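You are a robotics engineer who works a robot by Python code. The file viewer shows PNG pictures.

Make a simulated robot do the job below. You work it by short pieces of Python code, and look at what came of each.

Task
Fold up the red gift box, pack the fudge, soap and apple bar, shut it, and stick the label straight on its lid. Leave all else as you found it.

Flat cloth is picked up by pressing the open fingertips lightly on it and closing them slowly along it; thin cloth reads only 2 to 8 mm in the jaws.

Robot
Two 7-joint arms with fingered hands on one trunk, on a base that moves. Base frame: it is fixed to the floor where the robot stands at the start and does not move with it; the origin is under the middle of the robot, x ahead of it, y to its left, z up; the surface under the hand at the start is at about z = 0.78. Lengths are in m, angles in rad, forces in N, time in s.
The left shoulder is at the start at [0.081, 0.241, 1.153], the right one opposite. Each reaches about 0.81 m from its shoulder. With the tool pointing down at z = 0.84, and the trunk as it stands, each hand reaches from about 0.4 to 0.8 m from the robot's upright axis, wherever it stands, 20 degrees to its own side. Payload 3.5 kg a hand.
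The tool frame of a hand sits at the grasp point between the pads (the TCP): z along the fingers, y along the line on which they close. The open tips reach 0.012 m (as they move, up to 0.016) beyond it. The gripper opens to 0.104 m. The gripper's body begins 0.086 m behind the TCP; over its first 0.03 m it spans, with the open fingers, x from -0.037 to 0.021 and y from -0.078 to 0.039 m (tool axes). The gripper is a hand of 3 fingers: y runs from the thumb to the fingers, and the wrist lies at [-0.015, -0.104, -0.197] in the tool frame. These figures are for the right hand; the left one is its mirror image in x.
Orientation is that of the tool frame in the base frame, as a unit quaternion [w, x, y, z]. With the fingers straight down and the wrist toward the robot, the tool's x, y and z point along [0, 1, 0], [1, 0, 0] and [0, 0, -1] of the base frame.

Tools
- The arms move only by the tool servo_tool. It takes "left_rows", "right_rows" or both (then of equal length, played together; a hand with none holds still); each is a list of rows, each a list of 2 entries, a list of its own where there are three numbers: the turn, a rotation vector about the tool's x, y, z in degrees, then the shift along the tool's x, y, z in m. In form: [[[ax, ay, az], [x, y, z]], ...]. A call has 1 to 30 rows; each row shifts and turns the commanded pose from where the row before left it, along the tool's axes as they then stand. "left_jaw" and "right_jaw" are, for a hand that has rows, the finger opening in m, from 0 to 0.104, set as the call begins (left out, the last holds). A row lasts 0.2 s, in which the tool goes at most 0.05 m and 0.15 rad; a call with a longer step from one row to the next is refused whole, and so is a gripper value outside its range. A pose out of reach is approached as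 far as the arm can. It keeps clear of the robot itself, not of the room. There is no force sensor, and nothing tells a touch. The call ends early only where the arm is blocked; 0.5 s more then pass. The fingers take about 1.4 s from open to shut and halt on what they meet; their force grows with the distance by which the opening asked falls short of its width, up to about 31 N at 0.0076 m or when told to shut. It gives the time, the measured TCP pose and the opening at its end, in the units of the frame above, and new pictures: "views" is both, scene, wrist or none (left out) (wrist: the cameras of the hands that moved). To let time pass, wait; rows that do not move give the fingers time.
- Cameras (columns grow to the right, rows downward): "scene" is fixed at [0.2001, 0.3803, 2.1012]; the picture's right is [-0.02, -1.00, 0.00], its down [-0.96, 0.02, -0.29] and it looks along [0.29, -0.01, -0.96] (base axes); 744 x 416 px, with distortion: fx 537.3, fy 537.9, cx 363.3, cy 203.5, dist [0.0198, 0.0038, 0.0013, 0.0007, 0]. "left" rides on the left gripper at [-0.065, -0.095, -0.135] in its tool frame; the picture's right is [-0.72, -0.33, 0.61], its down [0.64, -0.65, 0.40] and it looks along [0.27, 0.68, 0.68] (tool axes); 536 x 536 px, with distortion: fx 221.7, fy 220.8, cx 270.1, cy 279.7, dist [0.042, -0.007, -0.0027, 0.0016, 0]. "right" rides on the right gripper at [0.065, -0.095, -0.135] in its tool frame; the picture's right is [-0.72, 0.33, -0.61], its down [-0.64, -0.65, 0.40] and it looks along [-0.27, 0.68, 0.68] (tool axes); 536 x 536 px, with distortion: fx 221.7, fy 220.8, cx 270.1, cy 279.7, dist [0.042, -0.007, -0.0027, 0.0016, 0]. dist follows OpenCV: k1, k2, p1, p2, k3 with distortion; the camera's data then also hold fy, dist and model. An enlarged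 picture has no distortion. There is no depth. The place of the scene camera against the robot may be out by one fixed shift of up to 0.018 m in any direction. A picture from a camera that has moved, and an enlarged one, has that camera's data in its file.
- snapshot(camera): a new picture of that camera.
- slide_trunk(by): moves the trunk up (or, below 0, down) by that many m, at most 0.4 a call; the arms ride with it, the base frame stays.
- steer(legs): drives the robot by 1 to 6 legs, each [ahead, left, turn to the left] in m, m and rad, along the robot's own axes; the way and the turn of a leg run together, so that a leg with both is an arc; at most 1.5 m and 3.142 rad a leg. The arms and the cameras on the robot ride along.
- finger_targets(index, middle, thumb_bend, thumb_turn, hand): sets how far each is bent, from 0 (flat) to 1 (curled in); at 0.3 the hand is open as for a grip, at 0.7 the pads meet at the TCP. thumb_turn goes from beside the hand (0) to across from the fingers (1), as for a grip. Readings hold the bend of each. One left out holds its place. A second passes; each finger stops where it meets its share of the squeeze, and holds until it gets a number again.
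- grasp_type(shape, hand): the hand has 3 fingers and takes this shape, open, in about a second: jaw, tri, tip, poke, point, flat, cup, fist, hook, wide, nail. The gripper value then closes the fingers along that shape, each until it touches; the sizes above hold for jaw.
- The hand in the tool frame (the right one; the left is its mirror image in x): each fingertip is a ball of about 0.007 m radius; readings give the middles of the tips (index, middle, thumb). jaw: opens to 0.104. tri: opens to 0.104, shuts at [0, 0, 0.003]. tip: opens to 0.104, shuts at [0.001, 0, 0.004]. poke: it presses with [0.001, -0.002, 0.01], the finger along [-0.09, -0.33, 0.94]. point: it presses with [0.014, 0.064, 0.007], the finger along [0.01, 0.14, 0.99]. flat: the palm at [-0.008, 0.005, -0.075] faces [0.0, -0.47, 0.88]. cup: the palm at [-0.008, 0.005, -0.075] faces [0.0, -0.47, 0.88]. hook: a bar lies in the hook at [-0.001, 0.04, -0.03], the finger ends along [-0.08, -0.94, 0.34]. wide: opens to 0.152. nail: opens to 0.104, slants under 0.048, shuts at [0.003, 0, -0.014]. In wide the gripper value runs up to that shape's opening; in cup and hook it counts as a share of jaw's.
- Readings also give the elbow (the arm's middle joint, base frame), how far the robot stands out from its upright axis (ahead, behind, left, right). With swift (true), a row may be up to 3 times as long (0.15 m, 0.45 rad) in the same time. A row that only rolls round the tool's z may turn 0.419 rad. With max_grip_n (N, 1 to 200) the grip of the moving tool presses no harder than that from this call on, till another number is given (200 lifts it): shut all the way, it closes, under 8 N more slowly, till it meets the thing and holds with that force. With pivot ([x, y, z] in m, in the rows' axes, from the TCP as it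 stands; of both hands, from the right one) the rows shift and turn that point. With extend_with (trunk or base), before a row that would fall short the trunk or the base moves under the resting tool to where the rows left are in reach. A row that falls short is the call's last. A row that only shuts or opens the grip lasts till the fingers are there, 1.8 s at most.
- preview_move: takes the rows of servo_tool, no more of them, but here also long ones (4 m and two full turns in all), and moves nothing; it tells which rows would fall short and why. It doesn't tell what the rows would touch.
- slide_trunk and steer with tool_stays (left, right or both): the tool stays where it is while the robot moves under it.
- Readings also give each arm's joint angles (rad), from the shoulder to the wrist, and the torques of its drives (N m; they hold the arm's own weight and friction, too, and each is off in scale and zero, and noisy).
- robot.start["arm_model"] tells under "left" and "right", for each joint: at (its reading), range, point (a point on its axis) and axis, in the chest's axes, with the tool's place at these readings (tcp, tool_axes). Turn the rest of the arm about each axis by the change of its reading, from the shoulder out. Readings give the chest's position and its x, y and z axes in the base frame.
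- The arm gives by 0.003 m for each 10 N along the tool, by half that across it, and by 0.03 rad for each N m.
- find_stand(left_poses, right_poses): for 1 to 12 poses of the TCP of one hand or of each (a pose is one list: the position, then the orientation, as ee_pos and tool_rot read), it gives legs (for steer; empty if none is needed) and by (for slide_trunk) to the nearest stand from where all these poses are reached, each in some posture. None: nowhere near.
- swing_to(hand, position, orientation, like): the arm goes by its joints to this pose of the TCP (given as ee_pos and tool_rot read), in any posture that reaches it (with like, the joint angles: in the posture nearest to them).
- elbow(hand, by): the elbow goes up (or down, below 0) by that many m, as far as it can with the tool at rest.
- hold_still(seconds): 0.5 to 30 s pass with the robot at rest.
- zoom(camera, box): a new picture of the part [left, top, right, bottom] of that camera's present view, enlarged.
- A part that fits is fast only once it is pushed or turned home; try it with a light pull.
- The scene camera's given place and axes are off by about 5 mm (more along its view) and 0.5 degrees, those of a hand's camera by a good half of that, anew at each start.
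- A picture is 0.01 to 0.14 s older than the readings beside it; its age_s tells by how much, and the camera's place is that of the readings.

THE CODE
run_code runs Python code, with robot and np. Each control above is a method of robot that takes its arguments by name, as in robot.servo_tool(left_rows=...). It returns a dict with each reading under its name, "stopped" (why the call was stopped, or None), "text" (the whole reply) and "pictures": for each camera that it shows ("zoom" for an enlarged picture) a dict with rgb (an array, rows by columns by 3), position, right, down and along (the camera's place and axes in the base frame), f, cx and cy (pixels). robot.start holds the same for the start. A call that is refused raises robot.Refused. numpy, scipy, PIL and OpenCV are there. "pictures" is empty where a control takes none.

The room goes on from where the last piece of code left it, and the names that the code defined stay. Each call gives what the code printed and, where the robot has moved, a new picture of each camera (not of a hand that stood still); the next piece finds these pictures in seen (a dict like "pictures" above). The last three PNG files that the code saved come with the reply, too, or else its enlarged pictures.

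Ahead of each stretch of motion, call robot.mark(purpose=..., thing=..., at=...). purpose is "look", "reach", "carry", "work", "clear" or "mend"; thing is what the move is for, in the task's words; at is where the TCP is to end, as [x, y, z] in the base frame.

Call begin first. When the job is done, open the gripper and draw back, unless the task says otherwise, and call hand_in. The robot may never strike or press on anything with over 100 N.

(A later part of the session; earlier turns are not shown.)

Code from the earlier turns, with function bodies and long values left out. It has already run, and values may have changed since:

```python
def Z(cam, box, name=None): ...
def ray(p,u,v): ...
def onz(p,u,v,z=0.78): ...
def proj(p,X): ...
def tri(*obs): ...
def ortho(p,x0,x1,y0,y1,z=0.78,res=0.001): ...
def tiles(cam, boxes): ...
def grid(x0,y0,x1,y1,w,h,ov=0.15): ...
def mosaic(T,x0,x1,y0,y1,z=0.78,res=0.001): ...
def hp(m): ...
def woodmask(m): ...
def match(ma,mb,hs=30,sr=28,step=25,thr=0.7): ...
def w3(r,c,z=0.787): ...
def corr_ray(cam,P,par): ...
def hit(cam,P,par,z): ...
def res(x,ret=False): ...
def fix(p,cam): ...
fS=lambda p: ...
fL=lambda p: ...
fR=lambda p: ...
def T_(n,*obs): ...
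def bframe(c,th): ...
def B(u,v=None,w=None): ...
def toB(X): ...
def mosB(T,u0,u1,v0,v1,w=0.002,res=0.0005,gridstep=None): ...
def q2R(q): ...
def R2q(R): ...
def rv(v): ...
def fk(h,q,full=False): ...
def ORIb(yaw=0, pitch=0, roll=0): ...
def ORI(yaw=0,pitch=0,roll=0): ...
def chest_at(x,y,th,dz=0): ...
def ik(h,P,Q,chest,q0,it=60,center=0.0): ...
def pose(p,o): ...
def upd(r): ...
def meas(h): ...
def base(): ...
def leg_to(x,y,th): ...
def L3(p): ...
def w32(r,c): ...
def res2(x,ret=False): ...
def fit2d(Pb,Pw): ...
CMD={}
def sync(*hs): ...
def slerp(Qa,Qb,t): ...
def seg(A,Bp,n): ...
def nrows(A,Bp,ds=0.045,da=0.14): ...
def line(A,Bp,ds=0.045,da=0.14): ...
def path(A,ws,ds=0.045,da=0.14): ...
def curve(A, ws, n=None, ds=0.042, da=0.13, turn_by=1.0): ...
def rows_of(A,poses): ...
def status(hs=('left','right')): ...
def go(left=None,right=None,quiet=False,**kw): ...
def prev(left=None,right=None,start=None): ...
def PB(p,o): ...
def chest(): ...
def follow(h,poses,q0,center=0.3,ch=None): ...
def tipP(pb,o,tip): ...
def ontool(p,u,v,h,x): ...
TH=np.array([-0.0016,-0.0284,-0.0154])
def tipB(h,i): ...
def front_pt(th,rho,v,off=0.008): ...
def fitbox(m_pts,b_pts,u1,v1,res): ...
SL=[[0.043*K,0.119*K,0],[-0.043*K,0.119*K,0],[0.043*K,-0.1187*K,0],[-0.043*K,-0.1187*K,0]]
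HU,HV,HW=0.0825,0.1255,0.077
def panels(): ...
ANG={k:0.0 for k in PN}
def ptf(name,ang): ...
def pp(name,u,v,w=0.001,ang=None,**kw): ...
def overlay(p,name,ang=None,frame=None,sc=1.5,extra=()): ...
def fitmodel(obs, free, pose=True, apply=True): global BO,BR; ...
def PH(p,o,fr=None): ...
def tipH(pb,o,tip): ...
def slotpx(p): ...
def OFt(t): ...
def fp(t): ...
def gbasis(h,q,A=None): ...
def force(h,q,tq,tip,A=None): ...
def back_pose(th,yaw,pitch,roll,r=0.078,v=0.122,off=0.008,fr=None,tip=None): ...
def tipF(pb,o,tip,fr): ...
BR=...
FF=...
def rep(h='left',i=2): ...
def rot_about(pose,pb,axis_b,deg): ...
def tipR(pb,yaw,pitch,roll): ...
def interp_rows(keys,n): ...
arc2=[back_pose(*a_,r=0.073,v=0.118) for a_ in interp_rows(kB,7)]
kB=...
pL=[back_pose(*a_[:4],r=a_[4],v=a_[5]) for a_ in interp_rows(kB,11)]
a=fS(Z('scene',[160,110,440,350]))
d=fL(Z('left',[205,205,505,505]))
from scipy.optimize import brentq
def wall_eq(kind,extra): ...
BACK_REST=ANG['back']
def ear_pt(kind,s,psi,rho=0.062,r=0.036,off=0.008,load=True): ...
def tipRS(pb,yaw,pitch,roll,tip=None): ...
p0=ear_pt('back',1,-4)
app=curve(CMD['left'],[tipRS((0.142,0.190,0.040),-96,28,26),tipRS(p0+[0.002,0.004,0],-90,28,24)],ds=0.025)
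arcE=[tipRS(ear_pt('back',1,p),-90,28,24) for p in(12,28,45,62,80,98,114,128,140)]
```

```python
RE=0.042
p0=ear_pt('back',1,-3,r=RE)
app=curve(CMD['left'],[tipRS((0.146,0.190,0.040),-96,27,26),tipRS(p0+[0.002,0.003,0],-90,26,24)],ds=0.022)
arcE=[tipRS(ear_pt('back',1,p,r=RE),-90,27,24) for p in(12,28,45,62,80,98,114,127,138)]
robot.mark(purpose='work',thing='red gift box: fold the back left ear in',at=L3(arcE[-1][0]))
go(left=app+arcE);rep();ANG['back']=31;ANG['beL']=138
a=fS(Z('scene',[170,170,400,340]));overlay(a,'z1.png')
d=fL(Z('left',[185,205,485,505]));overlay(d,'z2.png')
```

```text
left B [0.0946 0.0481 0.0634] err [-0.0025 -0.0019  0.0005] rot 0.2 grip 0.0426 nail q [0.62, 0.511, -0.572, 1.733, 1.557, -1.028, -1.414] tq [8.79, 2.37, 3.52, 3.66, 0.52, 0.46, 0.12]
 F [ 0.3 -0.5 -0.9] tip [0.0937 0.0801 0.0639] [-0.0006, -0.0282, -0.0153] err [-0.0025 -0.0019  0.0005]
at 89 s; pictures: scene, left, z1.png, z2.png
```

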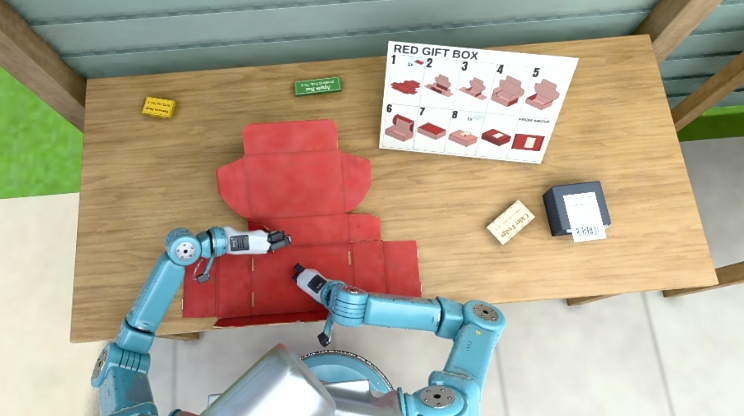

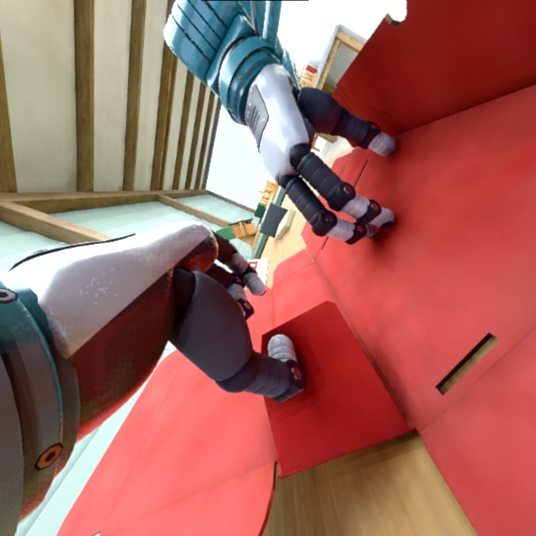

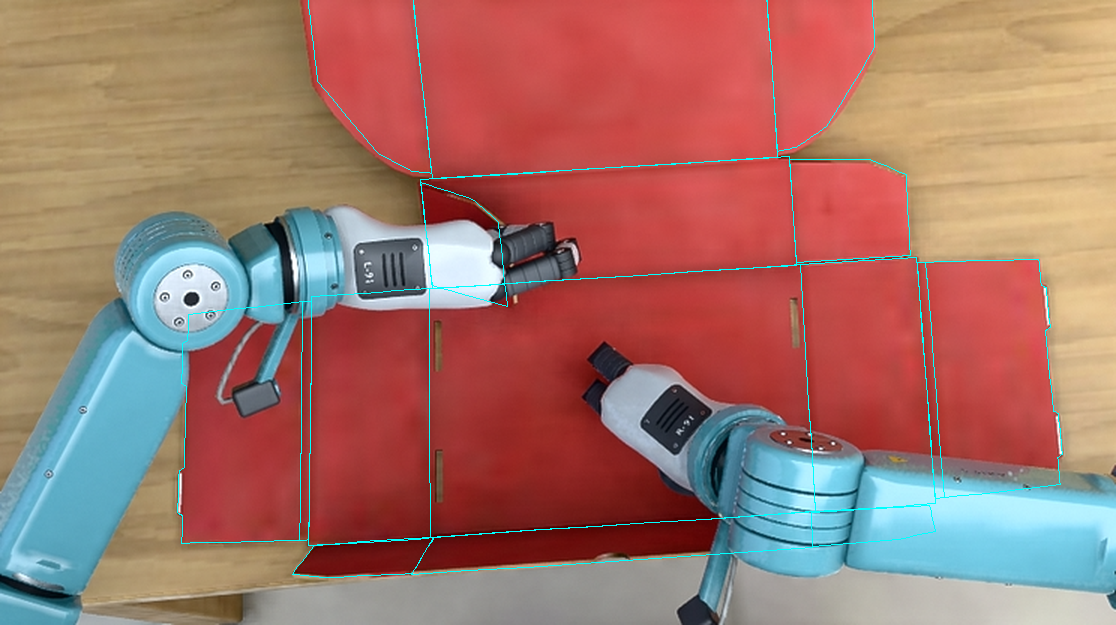

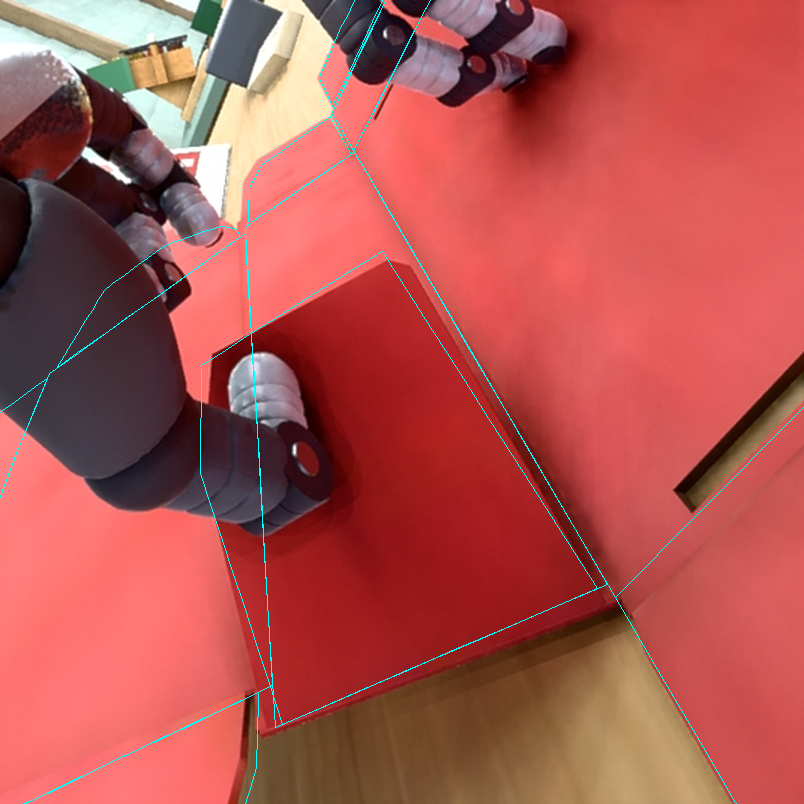

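```python
rel=[tipRS(ear_pt('back',1,p,r=RE,load=m),-90,27,24) for p,m in((122,0.06),(102,0.04),(82,0.015),(62,0.0))]
pf=ear_pt('front',1,-4,r=RE)
tr=curve(rel[-1],[tipRS((0.02,0.20,0.066),-83,28,14),tipRS((-0.075,0.222,0.047),-70,30,2),tipRS((-0.113,0.214,0.038),-65,30,0),tipRS(pf,-65,30,0)],ds=0.034)
def fe_o(p): return (-65-30*np.clip(p/138,0,1),30-3*np.clip(p/138,0,1),0)
arcF=[tipRS(ear_pt('front',1,p,r=RE),*fe_o(p)) for p in(12,28,45,62,80,98,114,127,139)]
print(len(rel+tr+arcF),robot.preview_move(left_rows=rows_of(CMD['left'],rel+tr+arcF))['text'])
print(np.round([toB(P+Q@TH) for P,Q in tr],3))
robot.mark(purpose='reach',thing='red gift box: front left ear',at=L3(tr[-1][0]))
go(left=rel+tr);rep();ANG['back']=42;ANG['beL']=68
a=fS(Z('scene',[170,170,400,340]));overlay(a,'z1.png')
d=fL(Z('left',[100,60,500,460]));overlay(d,'z2.png')
```

```text
20 every row is in reach
left fingertips at the last pose, as now bent (base frame): [[0.328, 0.55, 0.867], [0.34, 0.593, 0.882], [0.331, 0.601, 0.842]]
[[ 0.053  0.182  0.067]
 [ 0.024  0.198  0.066]
 [-0.008  0.21   0.063]
 [-0.042  0.219  0.055]
 [-0.077  0.222  0.047]
 [-0.112  0.215  0.038]
 [-0.11   0.184  0.035]]
left B [-0.094   0.1543  0.037 ] err [ 0.0006 -0.0014  0.0008] rot 0.5 grip 0.042 nail q [-0.405, 0.991, -0.091, 2.314, 1.733, -0.555, -1.162] tq [0.99, 5.72, 3.15, 3.88, 0.54, 0.21, 0.09]
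 F [-0.4  0.1  0.6] tip [-0.1093  0.1825  0.0349] [-0.002, -0.0287, -0.0143] err [ 0.0006 -0.0014  0.0008]
at 92 s; pictures: scene, left, z1.png, z2.png
```

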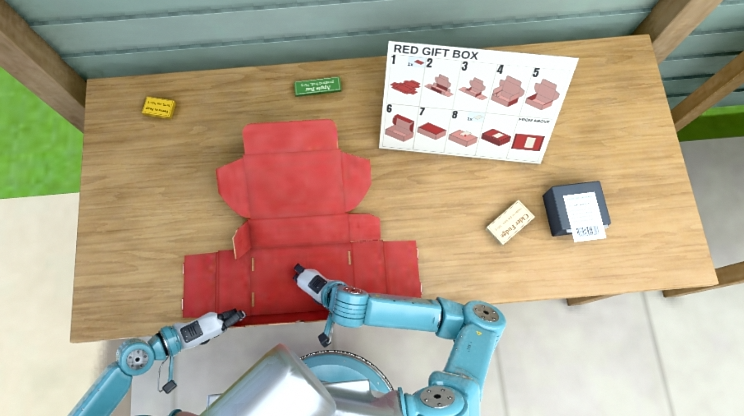

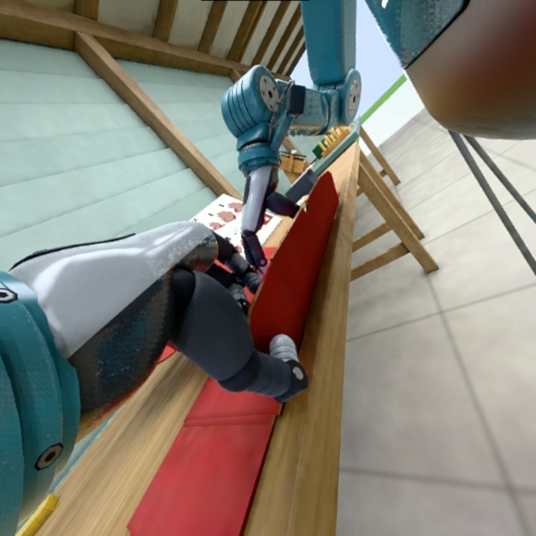

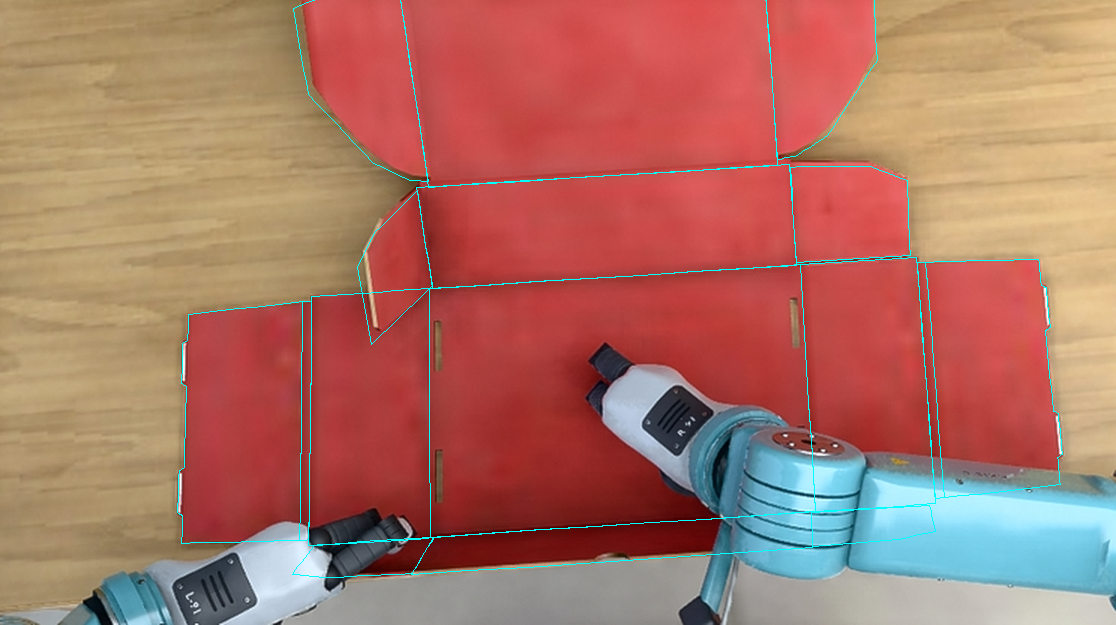

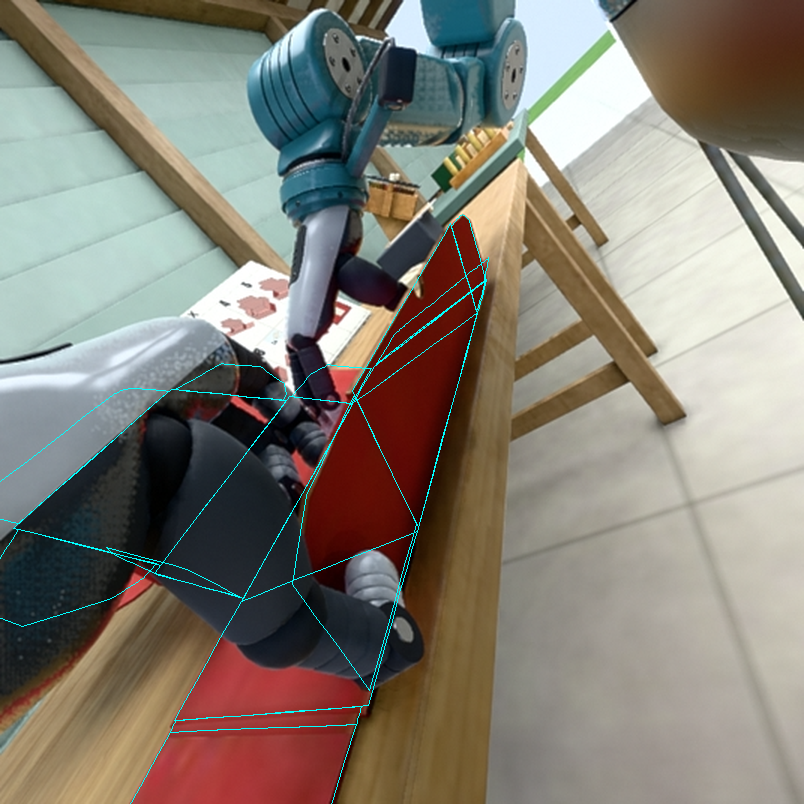

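```python
robot.mark(purpose='work',thing='red gift box: fold the front left ear in',at=L3(arcF[-1][0]))
go(left=arcF,quiet=True);rep();ANG['front']=59;ANG['feL']=139
d=fL(Z('left',[185,205,485,505]));overlay(d,'z2.png')
rel=[tipRS(ear_pt('front',1,p,r=RE,load=m),*o) for p,m,o in((122,0.06,(-93,27,0)),(102,0.04,(-91,26,0)),(82,0.015,(-90,25,0)),(64,0.0,(-90,24,0)))]
ON=(-90,8,0)
tr=curve(rel[-1],[tipRS((-0.010,0.175,0.066),-90,22,0),tipRS((0.0,0.25,0.052),-90,15,0),tipRS((0.0,0.299,0.016),*ON)],ds=0.034)
robot.mark(purpose='reach',thing='red gift box: left side flap',at=L3(tr[-1][0]))
go(left=rel+tr);rep();ANG['front']=68;ANG['feL']=68
a=fS(Z('scene',[170,170,400,340]));overlay(a,'z1.png')
d=fL(Z('left',[150,150,450,450]));overlay(d,'z3.png')
```

```text
F [-0.8 -0.8 -0.5] tip [-0.0643  0.081   0.0612] [-0.002, -0.0287, -0.0143] err [ 0.001  -0.0002  0.0011]
left B [0.002  0.2697 0.0043] err [ 0.0004  0.001  -0.0004] rot 0.3 grip 0.0423 nail q [0.452, 0.981, -0.457, 1.726, 1.754, -1.311, -1.33] tq [7.64, 7.48, 4.39, 2.51, 0.57, -0.04, 0.09]
 F [-0.4 -0.1 -0.3] tip [0.0002 0.3002 0.0144] [-0.002, -0.0287, -0.0143] err [ 0.0004  0.001  -0.0004]
at 97 s; pictures: scene, left, z2.png, z1.png, z3.png
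```

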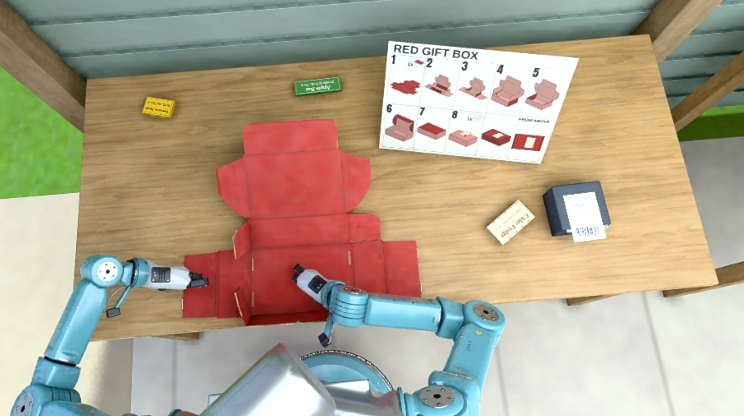

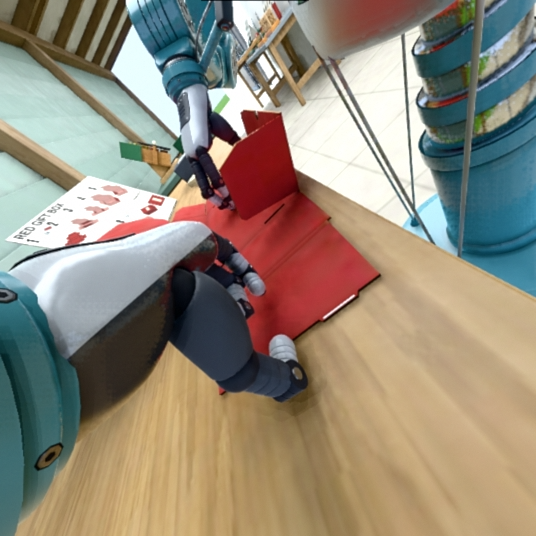

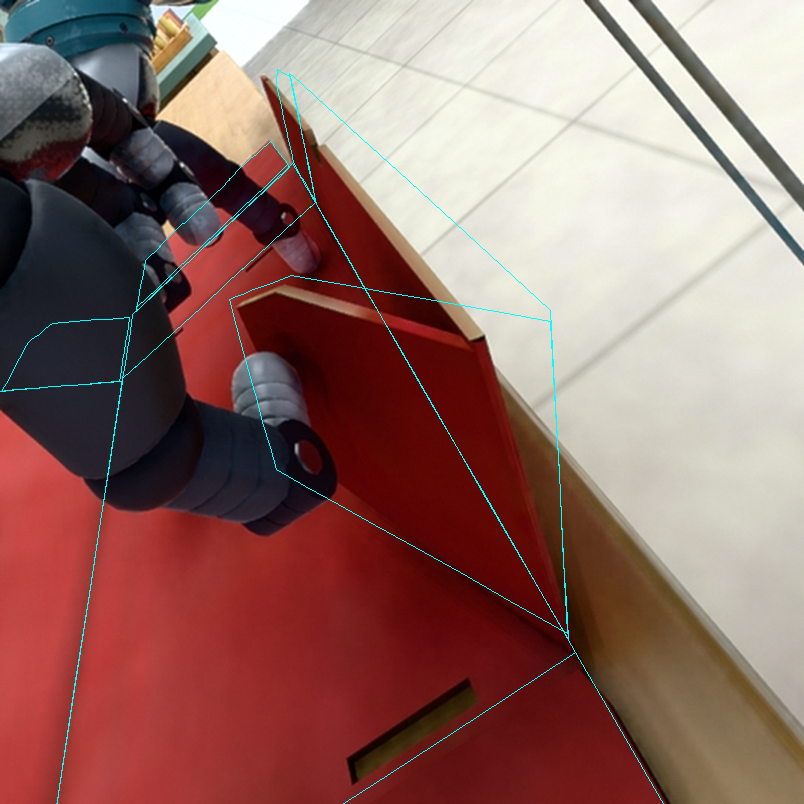

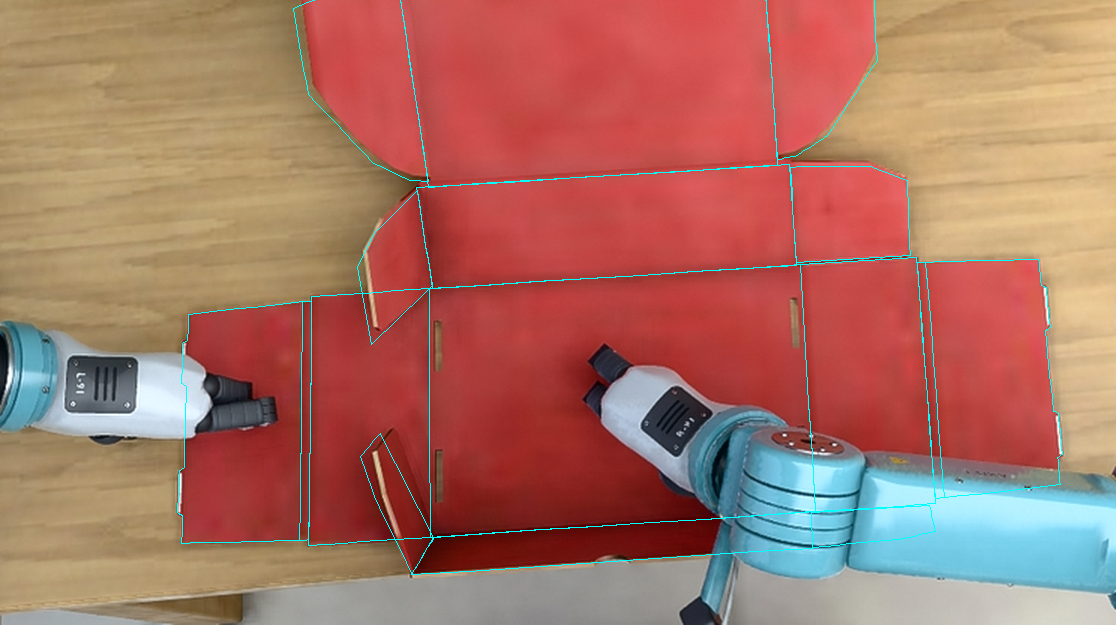

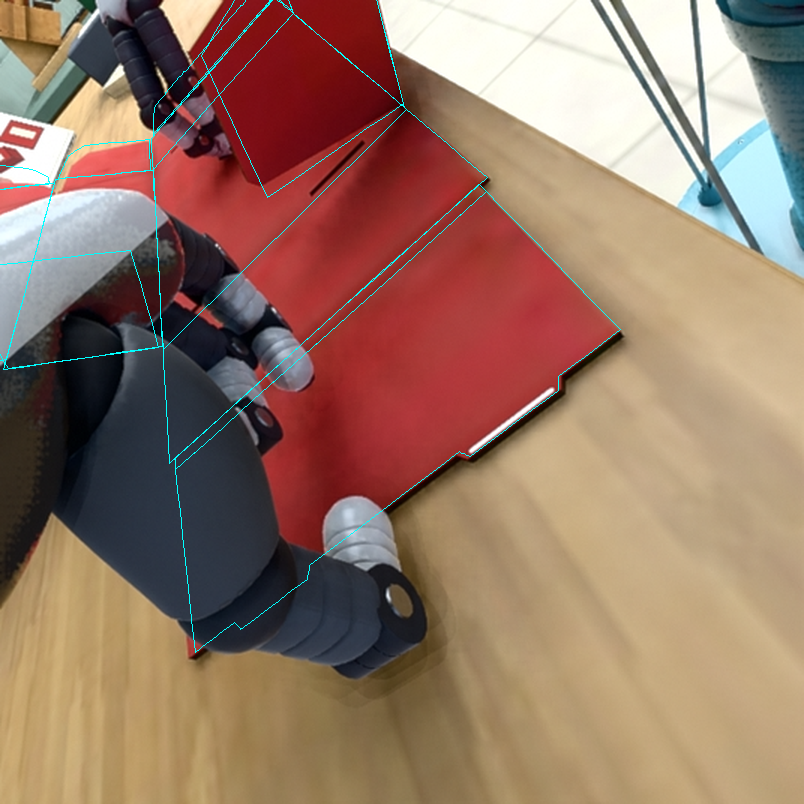

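```python
ANG['feL']=72;ANG['back']=41
robot.mark(purpose='work',thing='red gift box: get the nail under the left side flap',at=L3(tipRS((0,0.2885,0.018),*ON)[0]))
go(left=[tipRS((0,0.2975,0.009),*ON),tipRS((0,0.2965,0.0066),*ON)],quiet=True);rep()
go(left=[tipRS((0,0.2925,0.0064),*ON),tipRS((0,0.289,0.0064),*ON)],quiet=True);rep()
d=fL(Z('left',[245,295,345,395]));overlay(d,'z1.png')
```

```text
F [-0.2 -0.8 -2. ] tip [-0.0011  0.2959  0.0067] [-0.002, -0.0287, -0.0143] err [-0.0007 -0.0008  0.0012]
 F [-0.7 -8.4 -4.2] tip [-0.0003  0.2941  0.0075] [-0.001, -0.0299, -0.015] err [-0.0008  0.0037  0.0016]
at 98 s; pictures: scene, left, z1.png
```

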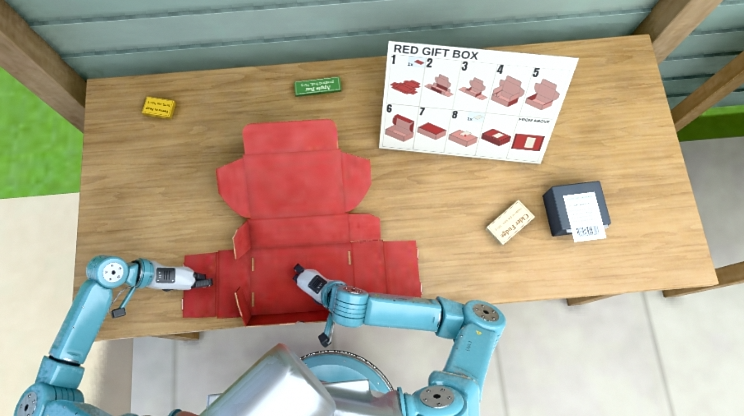

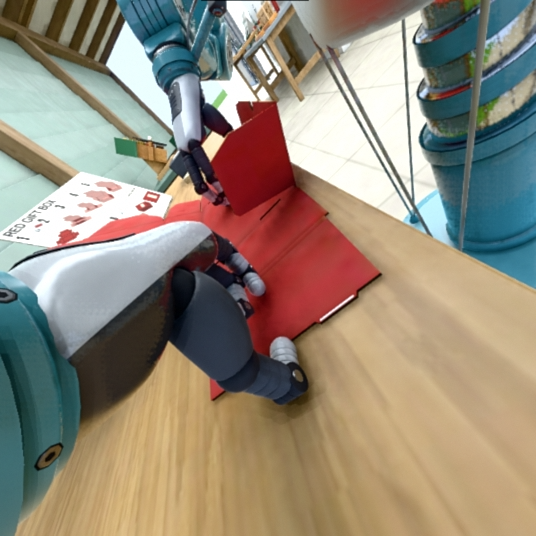

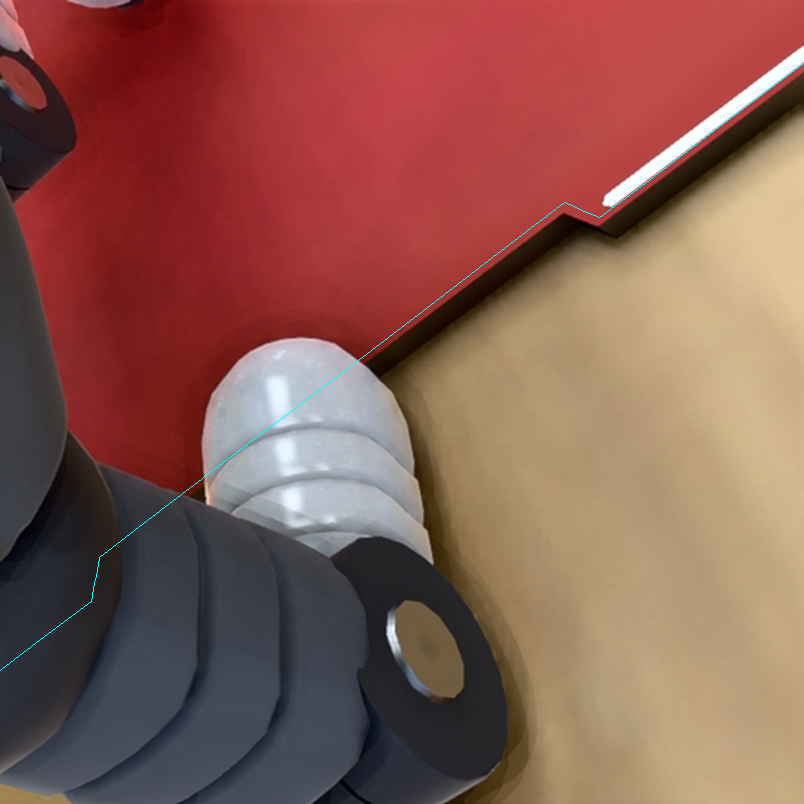

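```python
go(left=[tipRS((0,0.2895,0.010),*ON),tipRS((0,0.290,0.015),*ON),tipRS((0,0.2895,0.022),-90,5,0)],quiet=True);rep()
d=fL(Z('left',[200,170,420,390]));overlay(d,'z1.png')
e=fR(Z('right',[130,40,330,240]));overlay(e,'z2.png')
```

```text
F [-2.7 -9.7 -1.1] tip [0.0001 0.2933 0.0219] [-0.0009, -0.0292, -0.0152] err [-0.0004  0.0031  0.0001]
at 99 s; pictures: scene, left, z1.png, z2.png
```

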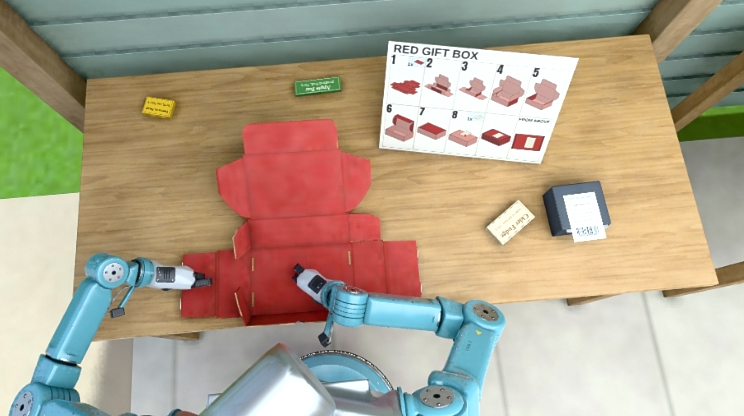

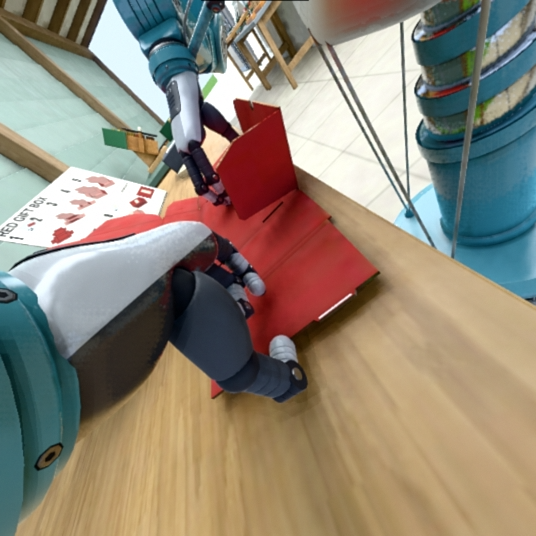

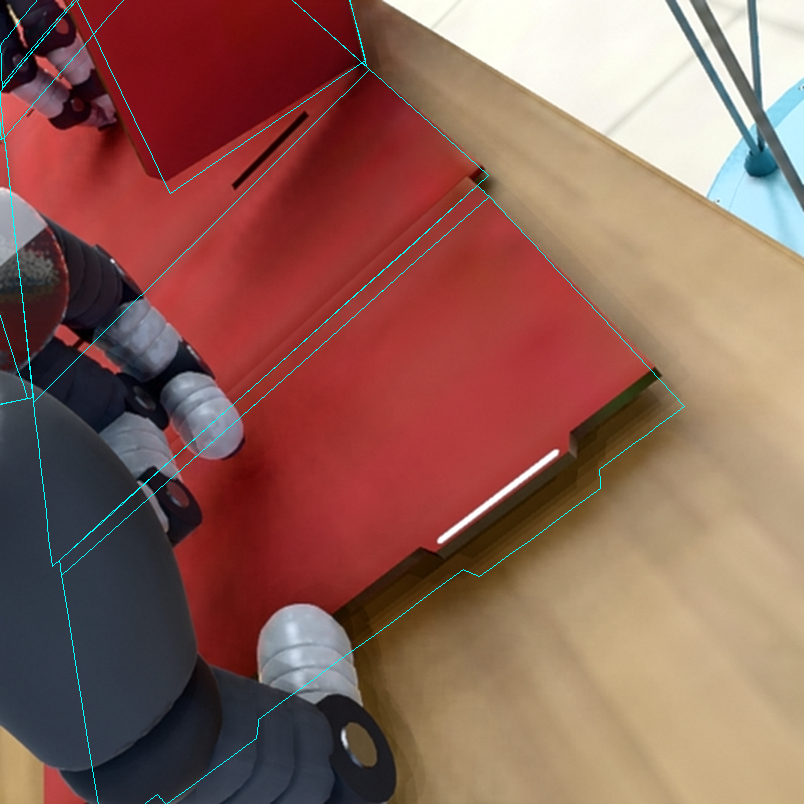

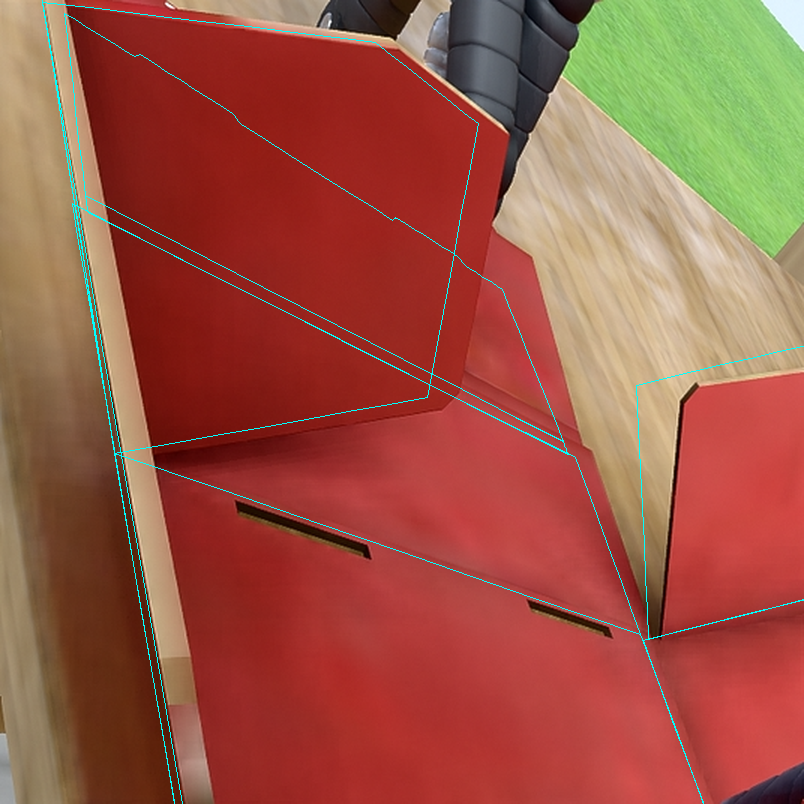

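```python
def side_pt(s,phi,R,off,u=0.0):
    p=np.radians(phi);return np.array([u,s*(HV+R*np.cos(p)+off*np.sin(p)),0.001+R*np.sin(p)-off*np.cos(p)])
up=[tipRS(side_pt(1,ph,R,-0.0055),-90,pt,0) for ph,R,pt in[(11,0.1655,0),(18,0.1655,-7),(25,0.165,-14),(32,0.165,-21),(38,0.165,-27)]]
print(robot.preview_move(left_rows=rows_of(CMD['left'],up))['text'])
robot.mark(purpose='work',thing='red gift box: lift the left side flap',at=L3(up[-1][0]))
go(left=up,quiet=True);rep();ANG['sideL']=38
e=fR(Z('right',[130,20,380,270]));overlay(e,'z2.png')
d=fL(Z('left',[150,100,450,400]));overlay(d,'z1.png')
```

```text
every row is in reach
left fingertips at the last pose, as now bent (base frame): [[0.39, 0.724, 0.861], [0.4, 0.738, 0.905], [0.388, 0.775, 0.888]]
 F [-0.2 -0.3 -1.2] tip [-0.0001  0.2541  0.1075] [-0.0009, -0.0292, -0.0152] err [-0.0007  0.0012  0.0004]
at 101 s; pictures: scene, left, z2.png, z1.png
```

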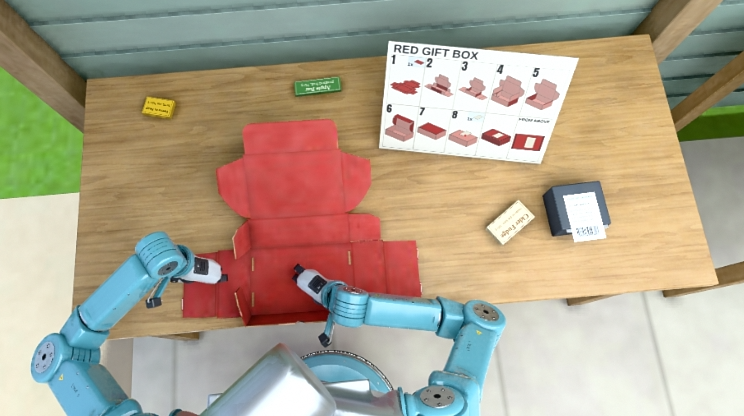

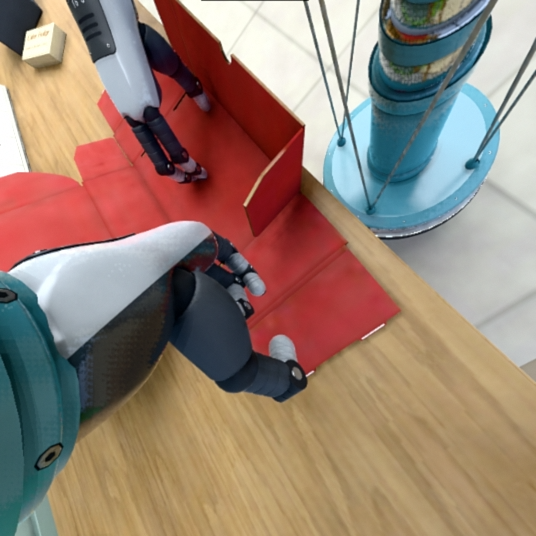

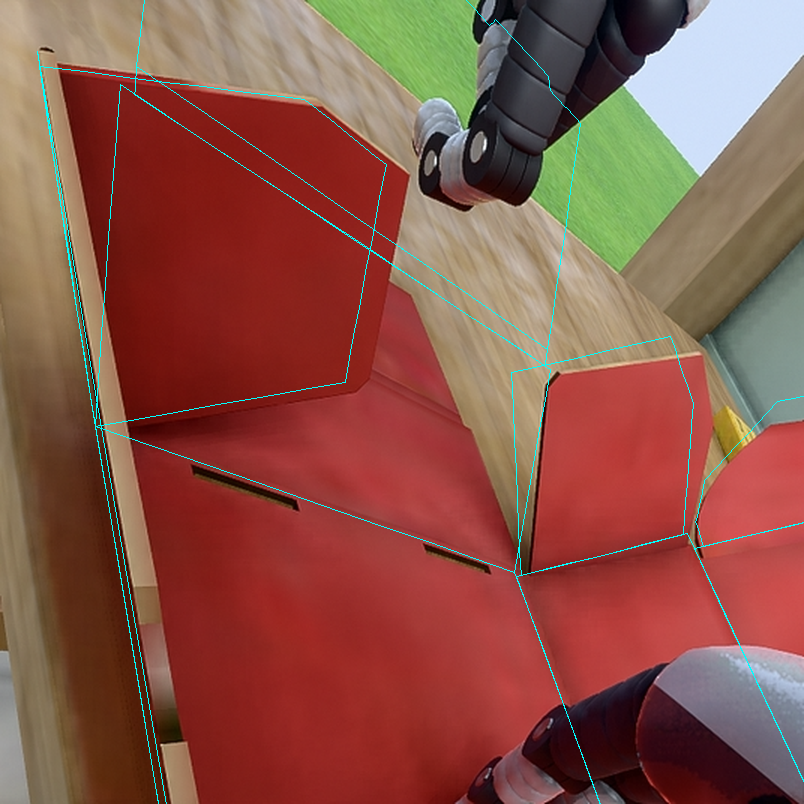

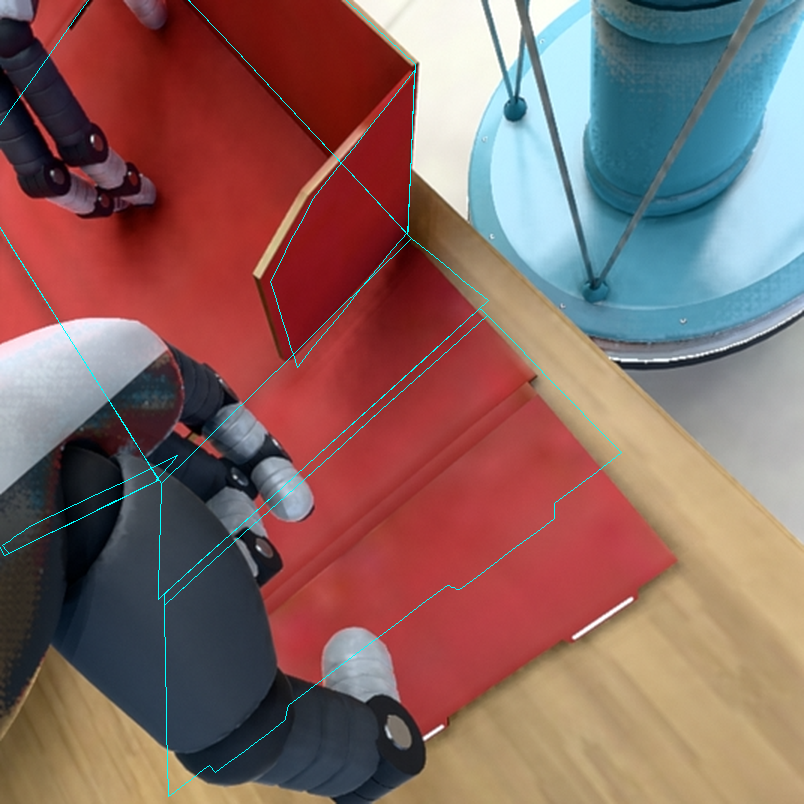

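```python
a=fS(Z('scene',[170,215,300,335]))
ANG['sideL']=2;ANG['stripL']=1;ANG['inL']=1
overlay(a,'z3.png',sc=2)
print(tri((d,451,375),(a,*proj(a,B(pp('inL',-0.0757,0.2868)))[0])))
print('far corner',toB(tri((e,274,197),(a,*proj(a,B(pp('inL',0.0757,0.2868)))[0]))[0]))
```

```text
(array([0.3127, 0.8089, 0.7785]), [0.0006002673359793509, 0.0006002673359795501])
far corner [0.078  0.2882 0.0027]
at 101 s; pictures: z3.png
```

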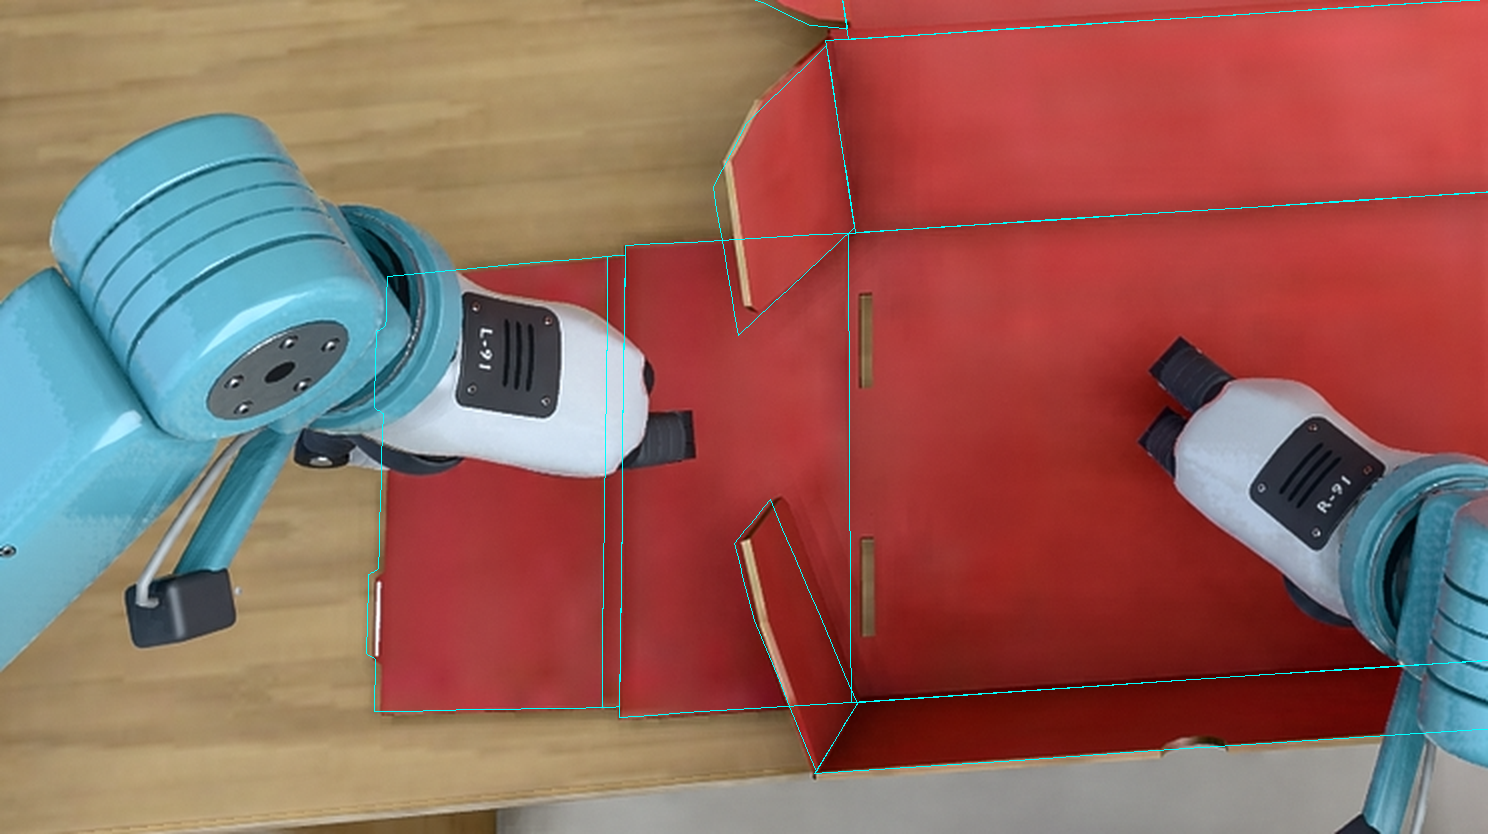

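```python
ANG['sideL']=0;ANG['stripL']=0;ANG['inL']=0;ANG['feL']=74;ANG['beL']=71
U0=0.012
dn=curve(CMD['left'],[tipRS((0.006,0.288,0.06),-90,-8,0),tipRS((U0,0.2985,0.016),*ON)],ds=0.03)
robot.mark(purpose='mend',thing='red gift box: nail under the left side flap again',at=L3(tipRS((U0,0.289,0.0064),*ON)[0]))
go(left=dn+[tipRS((U0,0.2975,0.009),*ON),tipRS((U0,0.2965,0.0066),*ON),tipRS((U0,0.2925,0.0064),*ON),tipRS((U0,0.2892,0.0064),*ON)],quiet=True);rep()
def edgeA(s,psi,u=0.012,R=0.0765):
    p=np.radians(psi);return np.array([u,s*(0.207+R*np.cos(p)+0.0058),0.001+R*np.sin(p)+0.0055])
robot.mark(purpose='work',thing='red gift box: lift the left side flap',at=L3(tipRS(edgeA(1,55),*ON)[0]))
go(left=[tipRS(edgeA(1,p),*ON) for p in(3,8,15,24,34,44,54)],quiet=True);rep()
ANG['stripL']=27;ANG['inL']=27
e=fR(Z('right',[130,20,380,270]));overlay(e,'z2.png')
d=fL(Z('left',[150,100,450,400]));overlay(d,'z1.png')
```

```text
F [-1.4 -8.4 -4.5] tip [0.0126 0.2956 0.0061] [-0.0011, -0.0308, -0.0145] err [0.0002 0.0041 0.0009]
 F [-0.9 -7.7 -8.4] tip [0.0124 0.2581 0.0737] [-0.0011, -0.0264, -0.0161] err [0.     0.0023 0.0042]
at 106 s; pictures: scene, left, z2.png, z1.png
```

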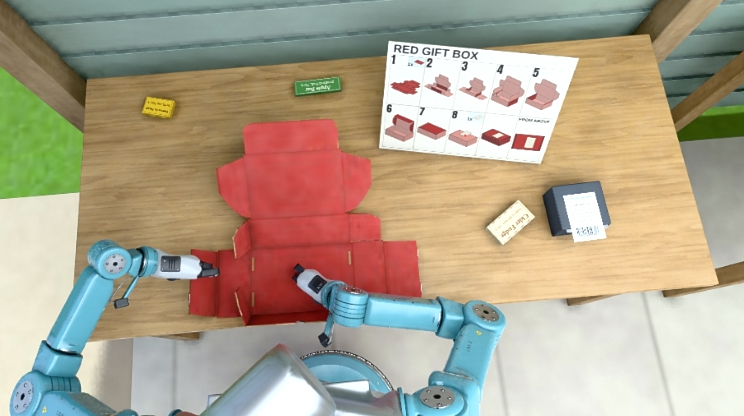

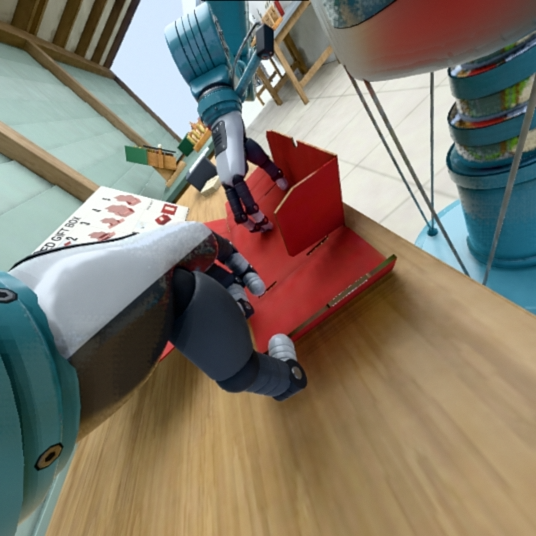

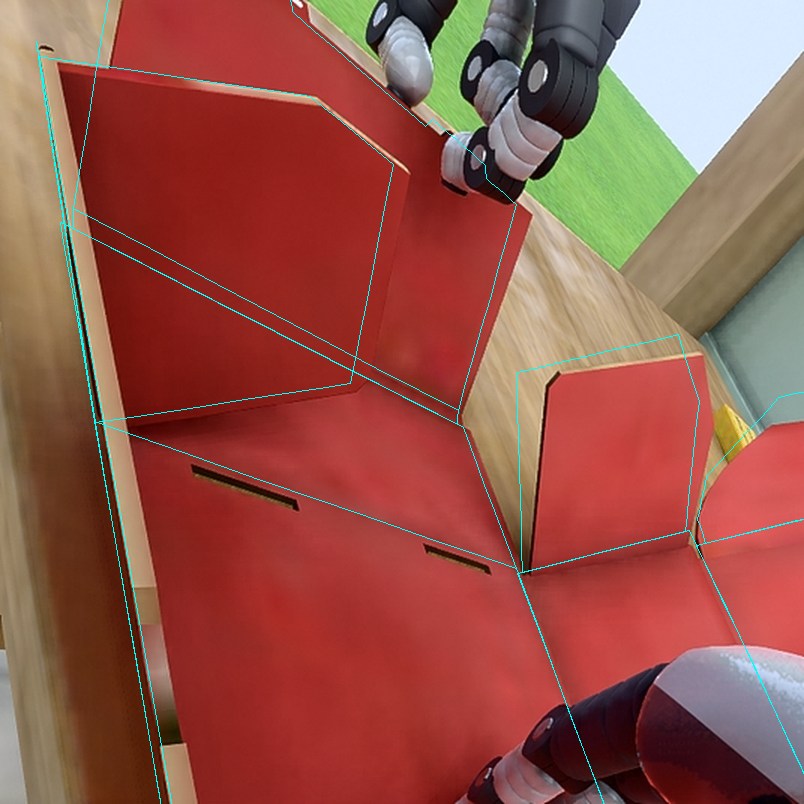

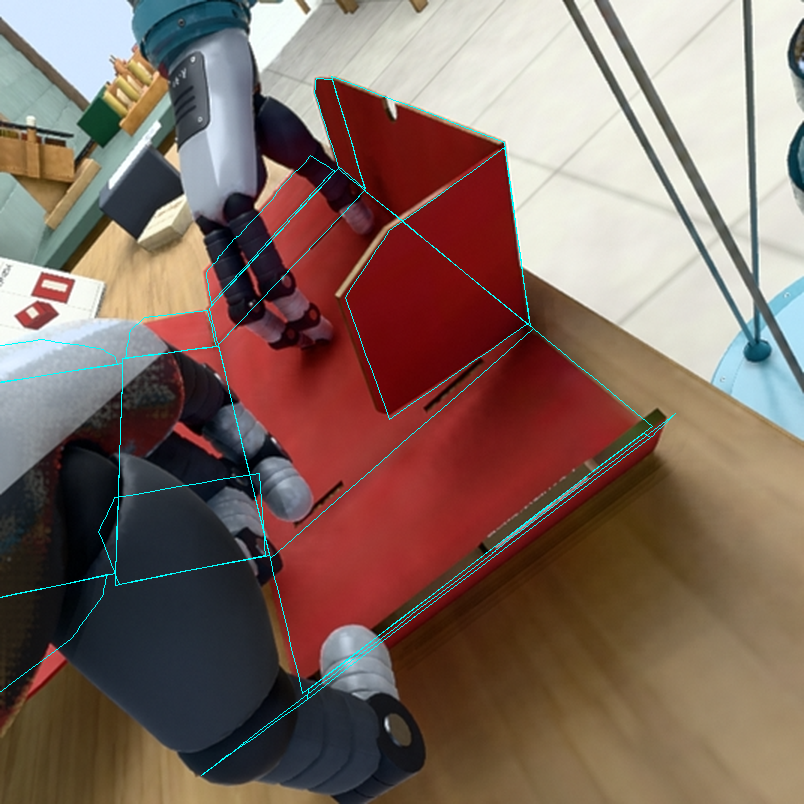

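```python
def chordP(s,al,c,u=0.012,off=(0.006,0.006)):
    p=np.radians(al);return np.array([u,s*(HV+c*np.cos(p)+off[0]),0.001+c*np.sin(p)+off[1]])
kS=[(36,0.1395,8,-90),(47,0.139,8,-90),(59,0.139,9,-90),(71,0.139,11,-90),(83,0.139,15,-89),(95,0.139,20,-87),(106,0.139,25,-85),(116,0.139,29,-83),(123,0.139,31,-82)]
pL=[tipRS(chordP(1,al,c),yw,pt,0) for al,c,pt,yw in kS]
print(robot.preview_move(left_rows=rows_of(CMD['left'],pL))['text'])
robot.mark(purpose='work',thing='red gift box: fold the left side wall up',at=L3(pL[-1][0]))
go(left=pL,quiet=True);rep()
ANG.update(sideL=93,stripL=28,inL=28,feL=95,beL=92)
a=fS(Z('scene',[170,190,400,340]));overlay(a,'z3.png')
e=fR(Z('right',[100,0,400,300]));overlay(e,'z2.png')
d=fL(Z('left',[136,136,536,536]));overlay(d,'z1.png')
```

```text
every row is in reach
left fingertips at the last pose, as now bent (base frame): [[0.417, 0.53, 0.933], [0.419, 0.575, 0.944], [0.408, 0.578, 0.904]]
 F [ 0.6 -2.3 -1.4] tip [0.0124 0.0562 0.1232] [-0.0004, -0.0293, -0.0146] err [-0.0008 -0.0002  0.0008]
at 108 s; pictures: scene, left, z3.png, z2.png, z1.png
```

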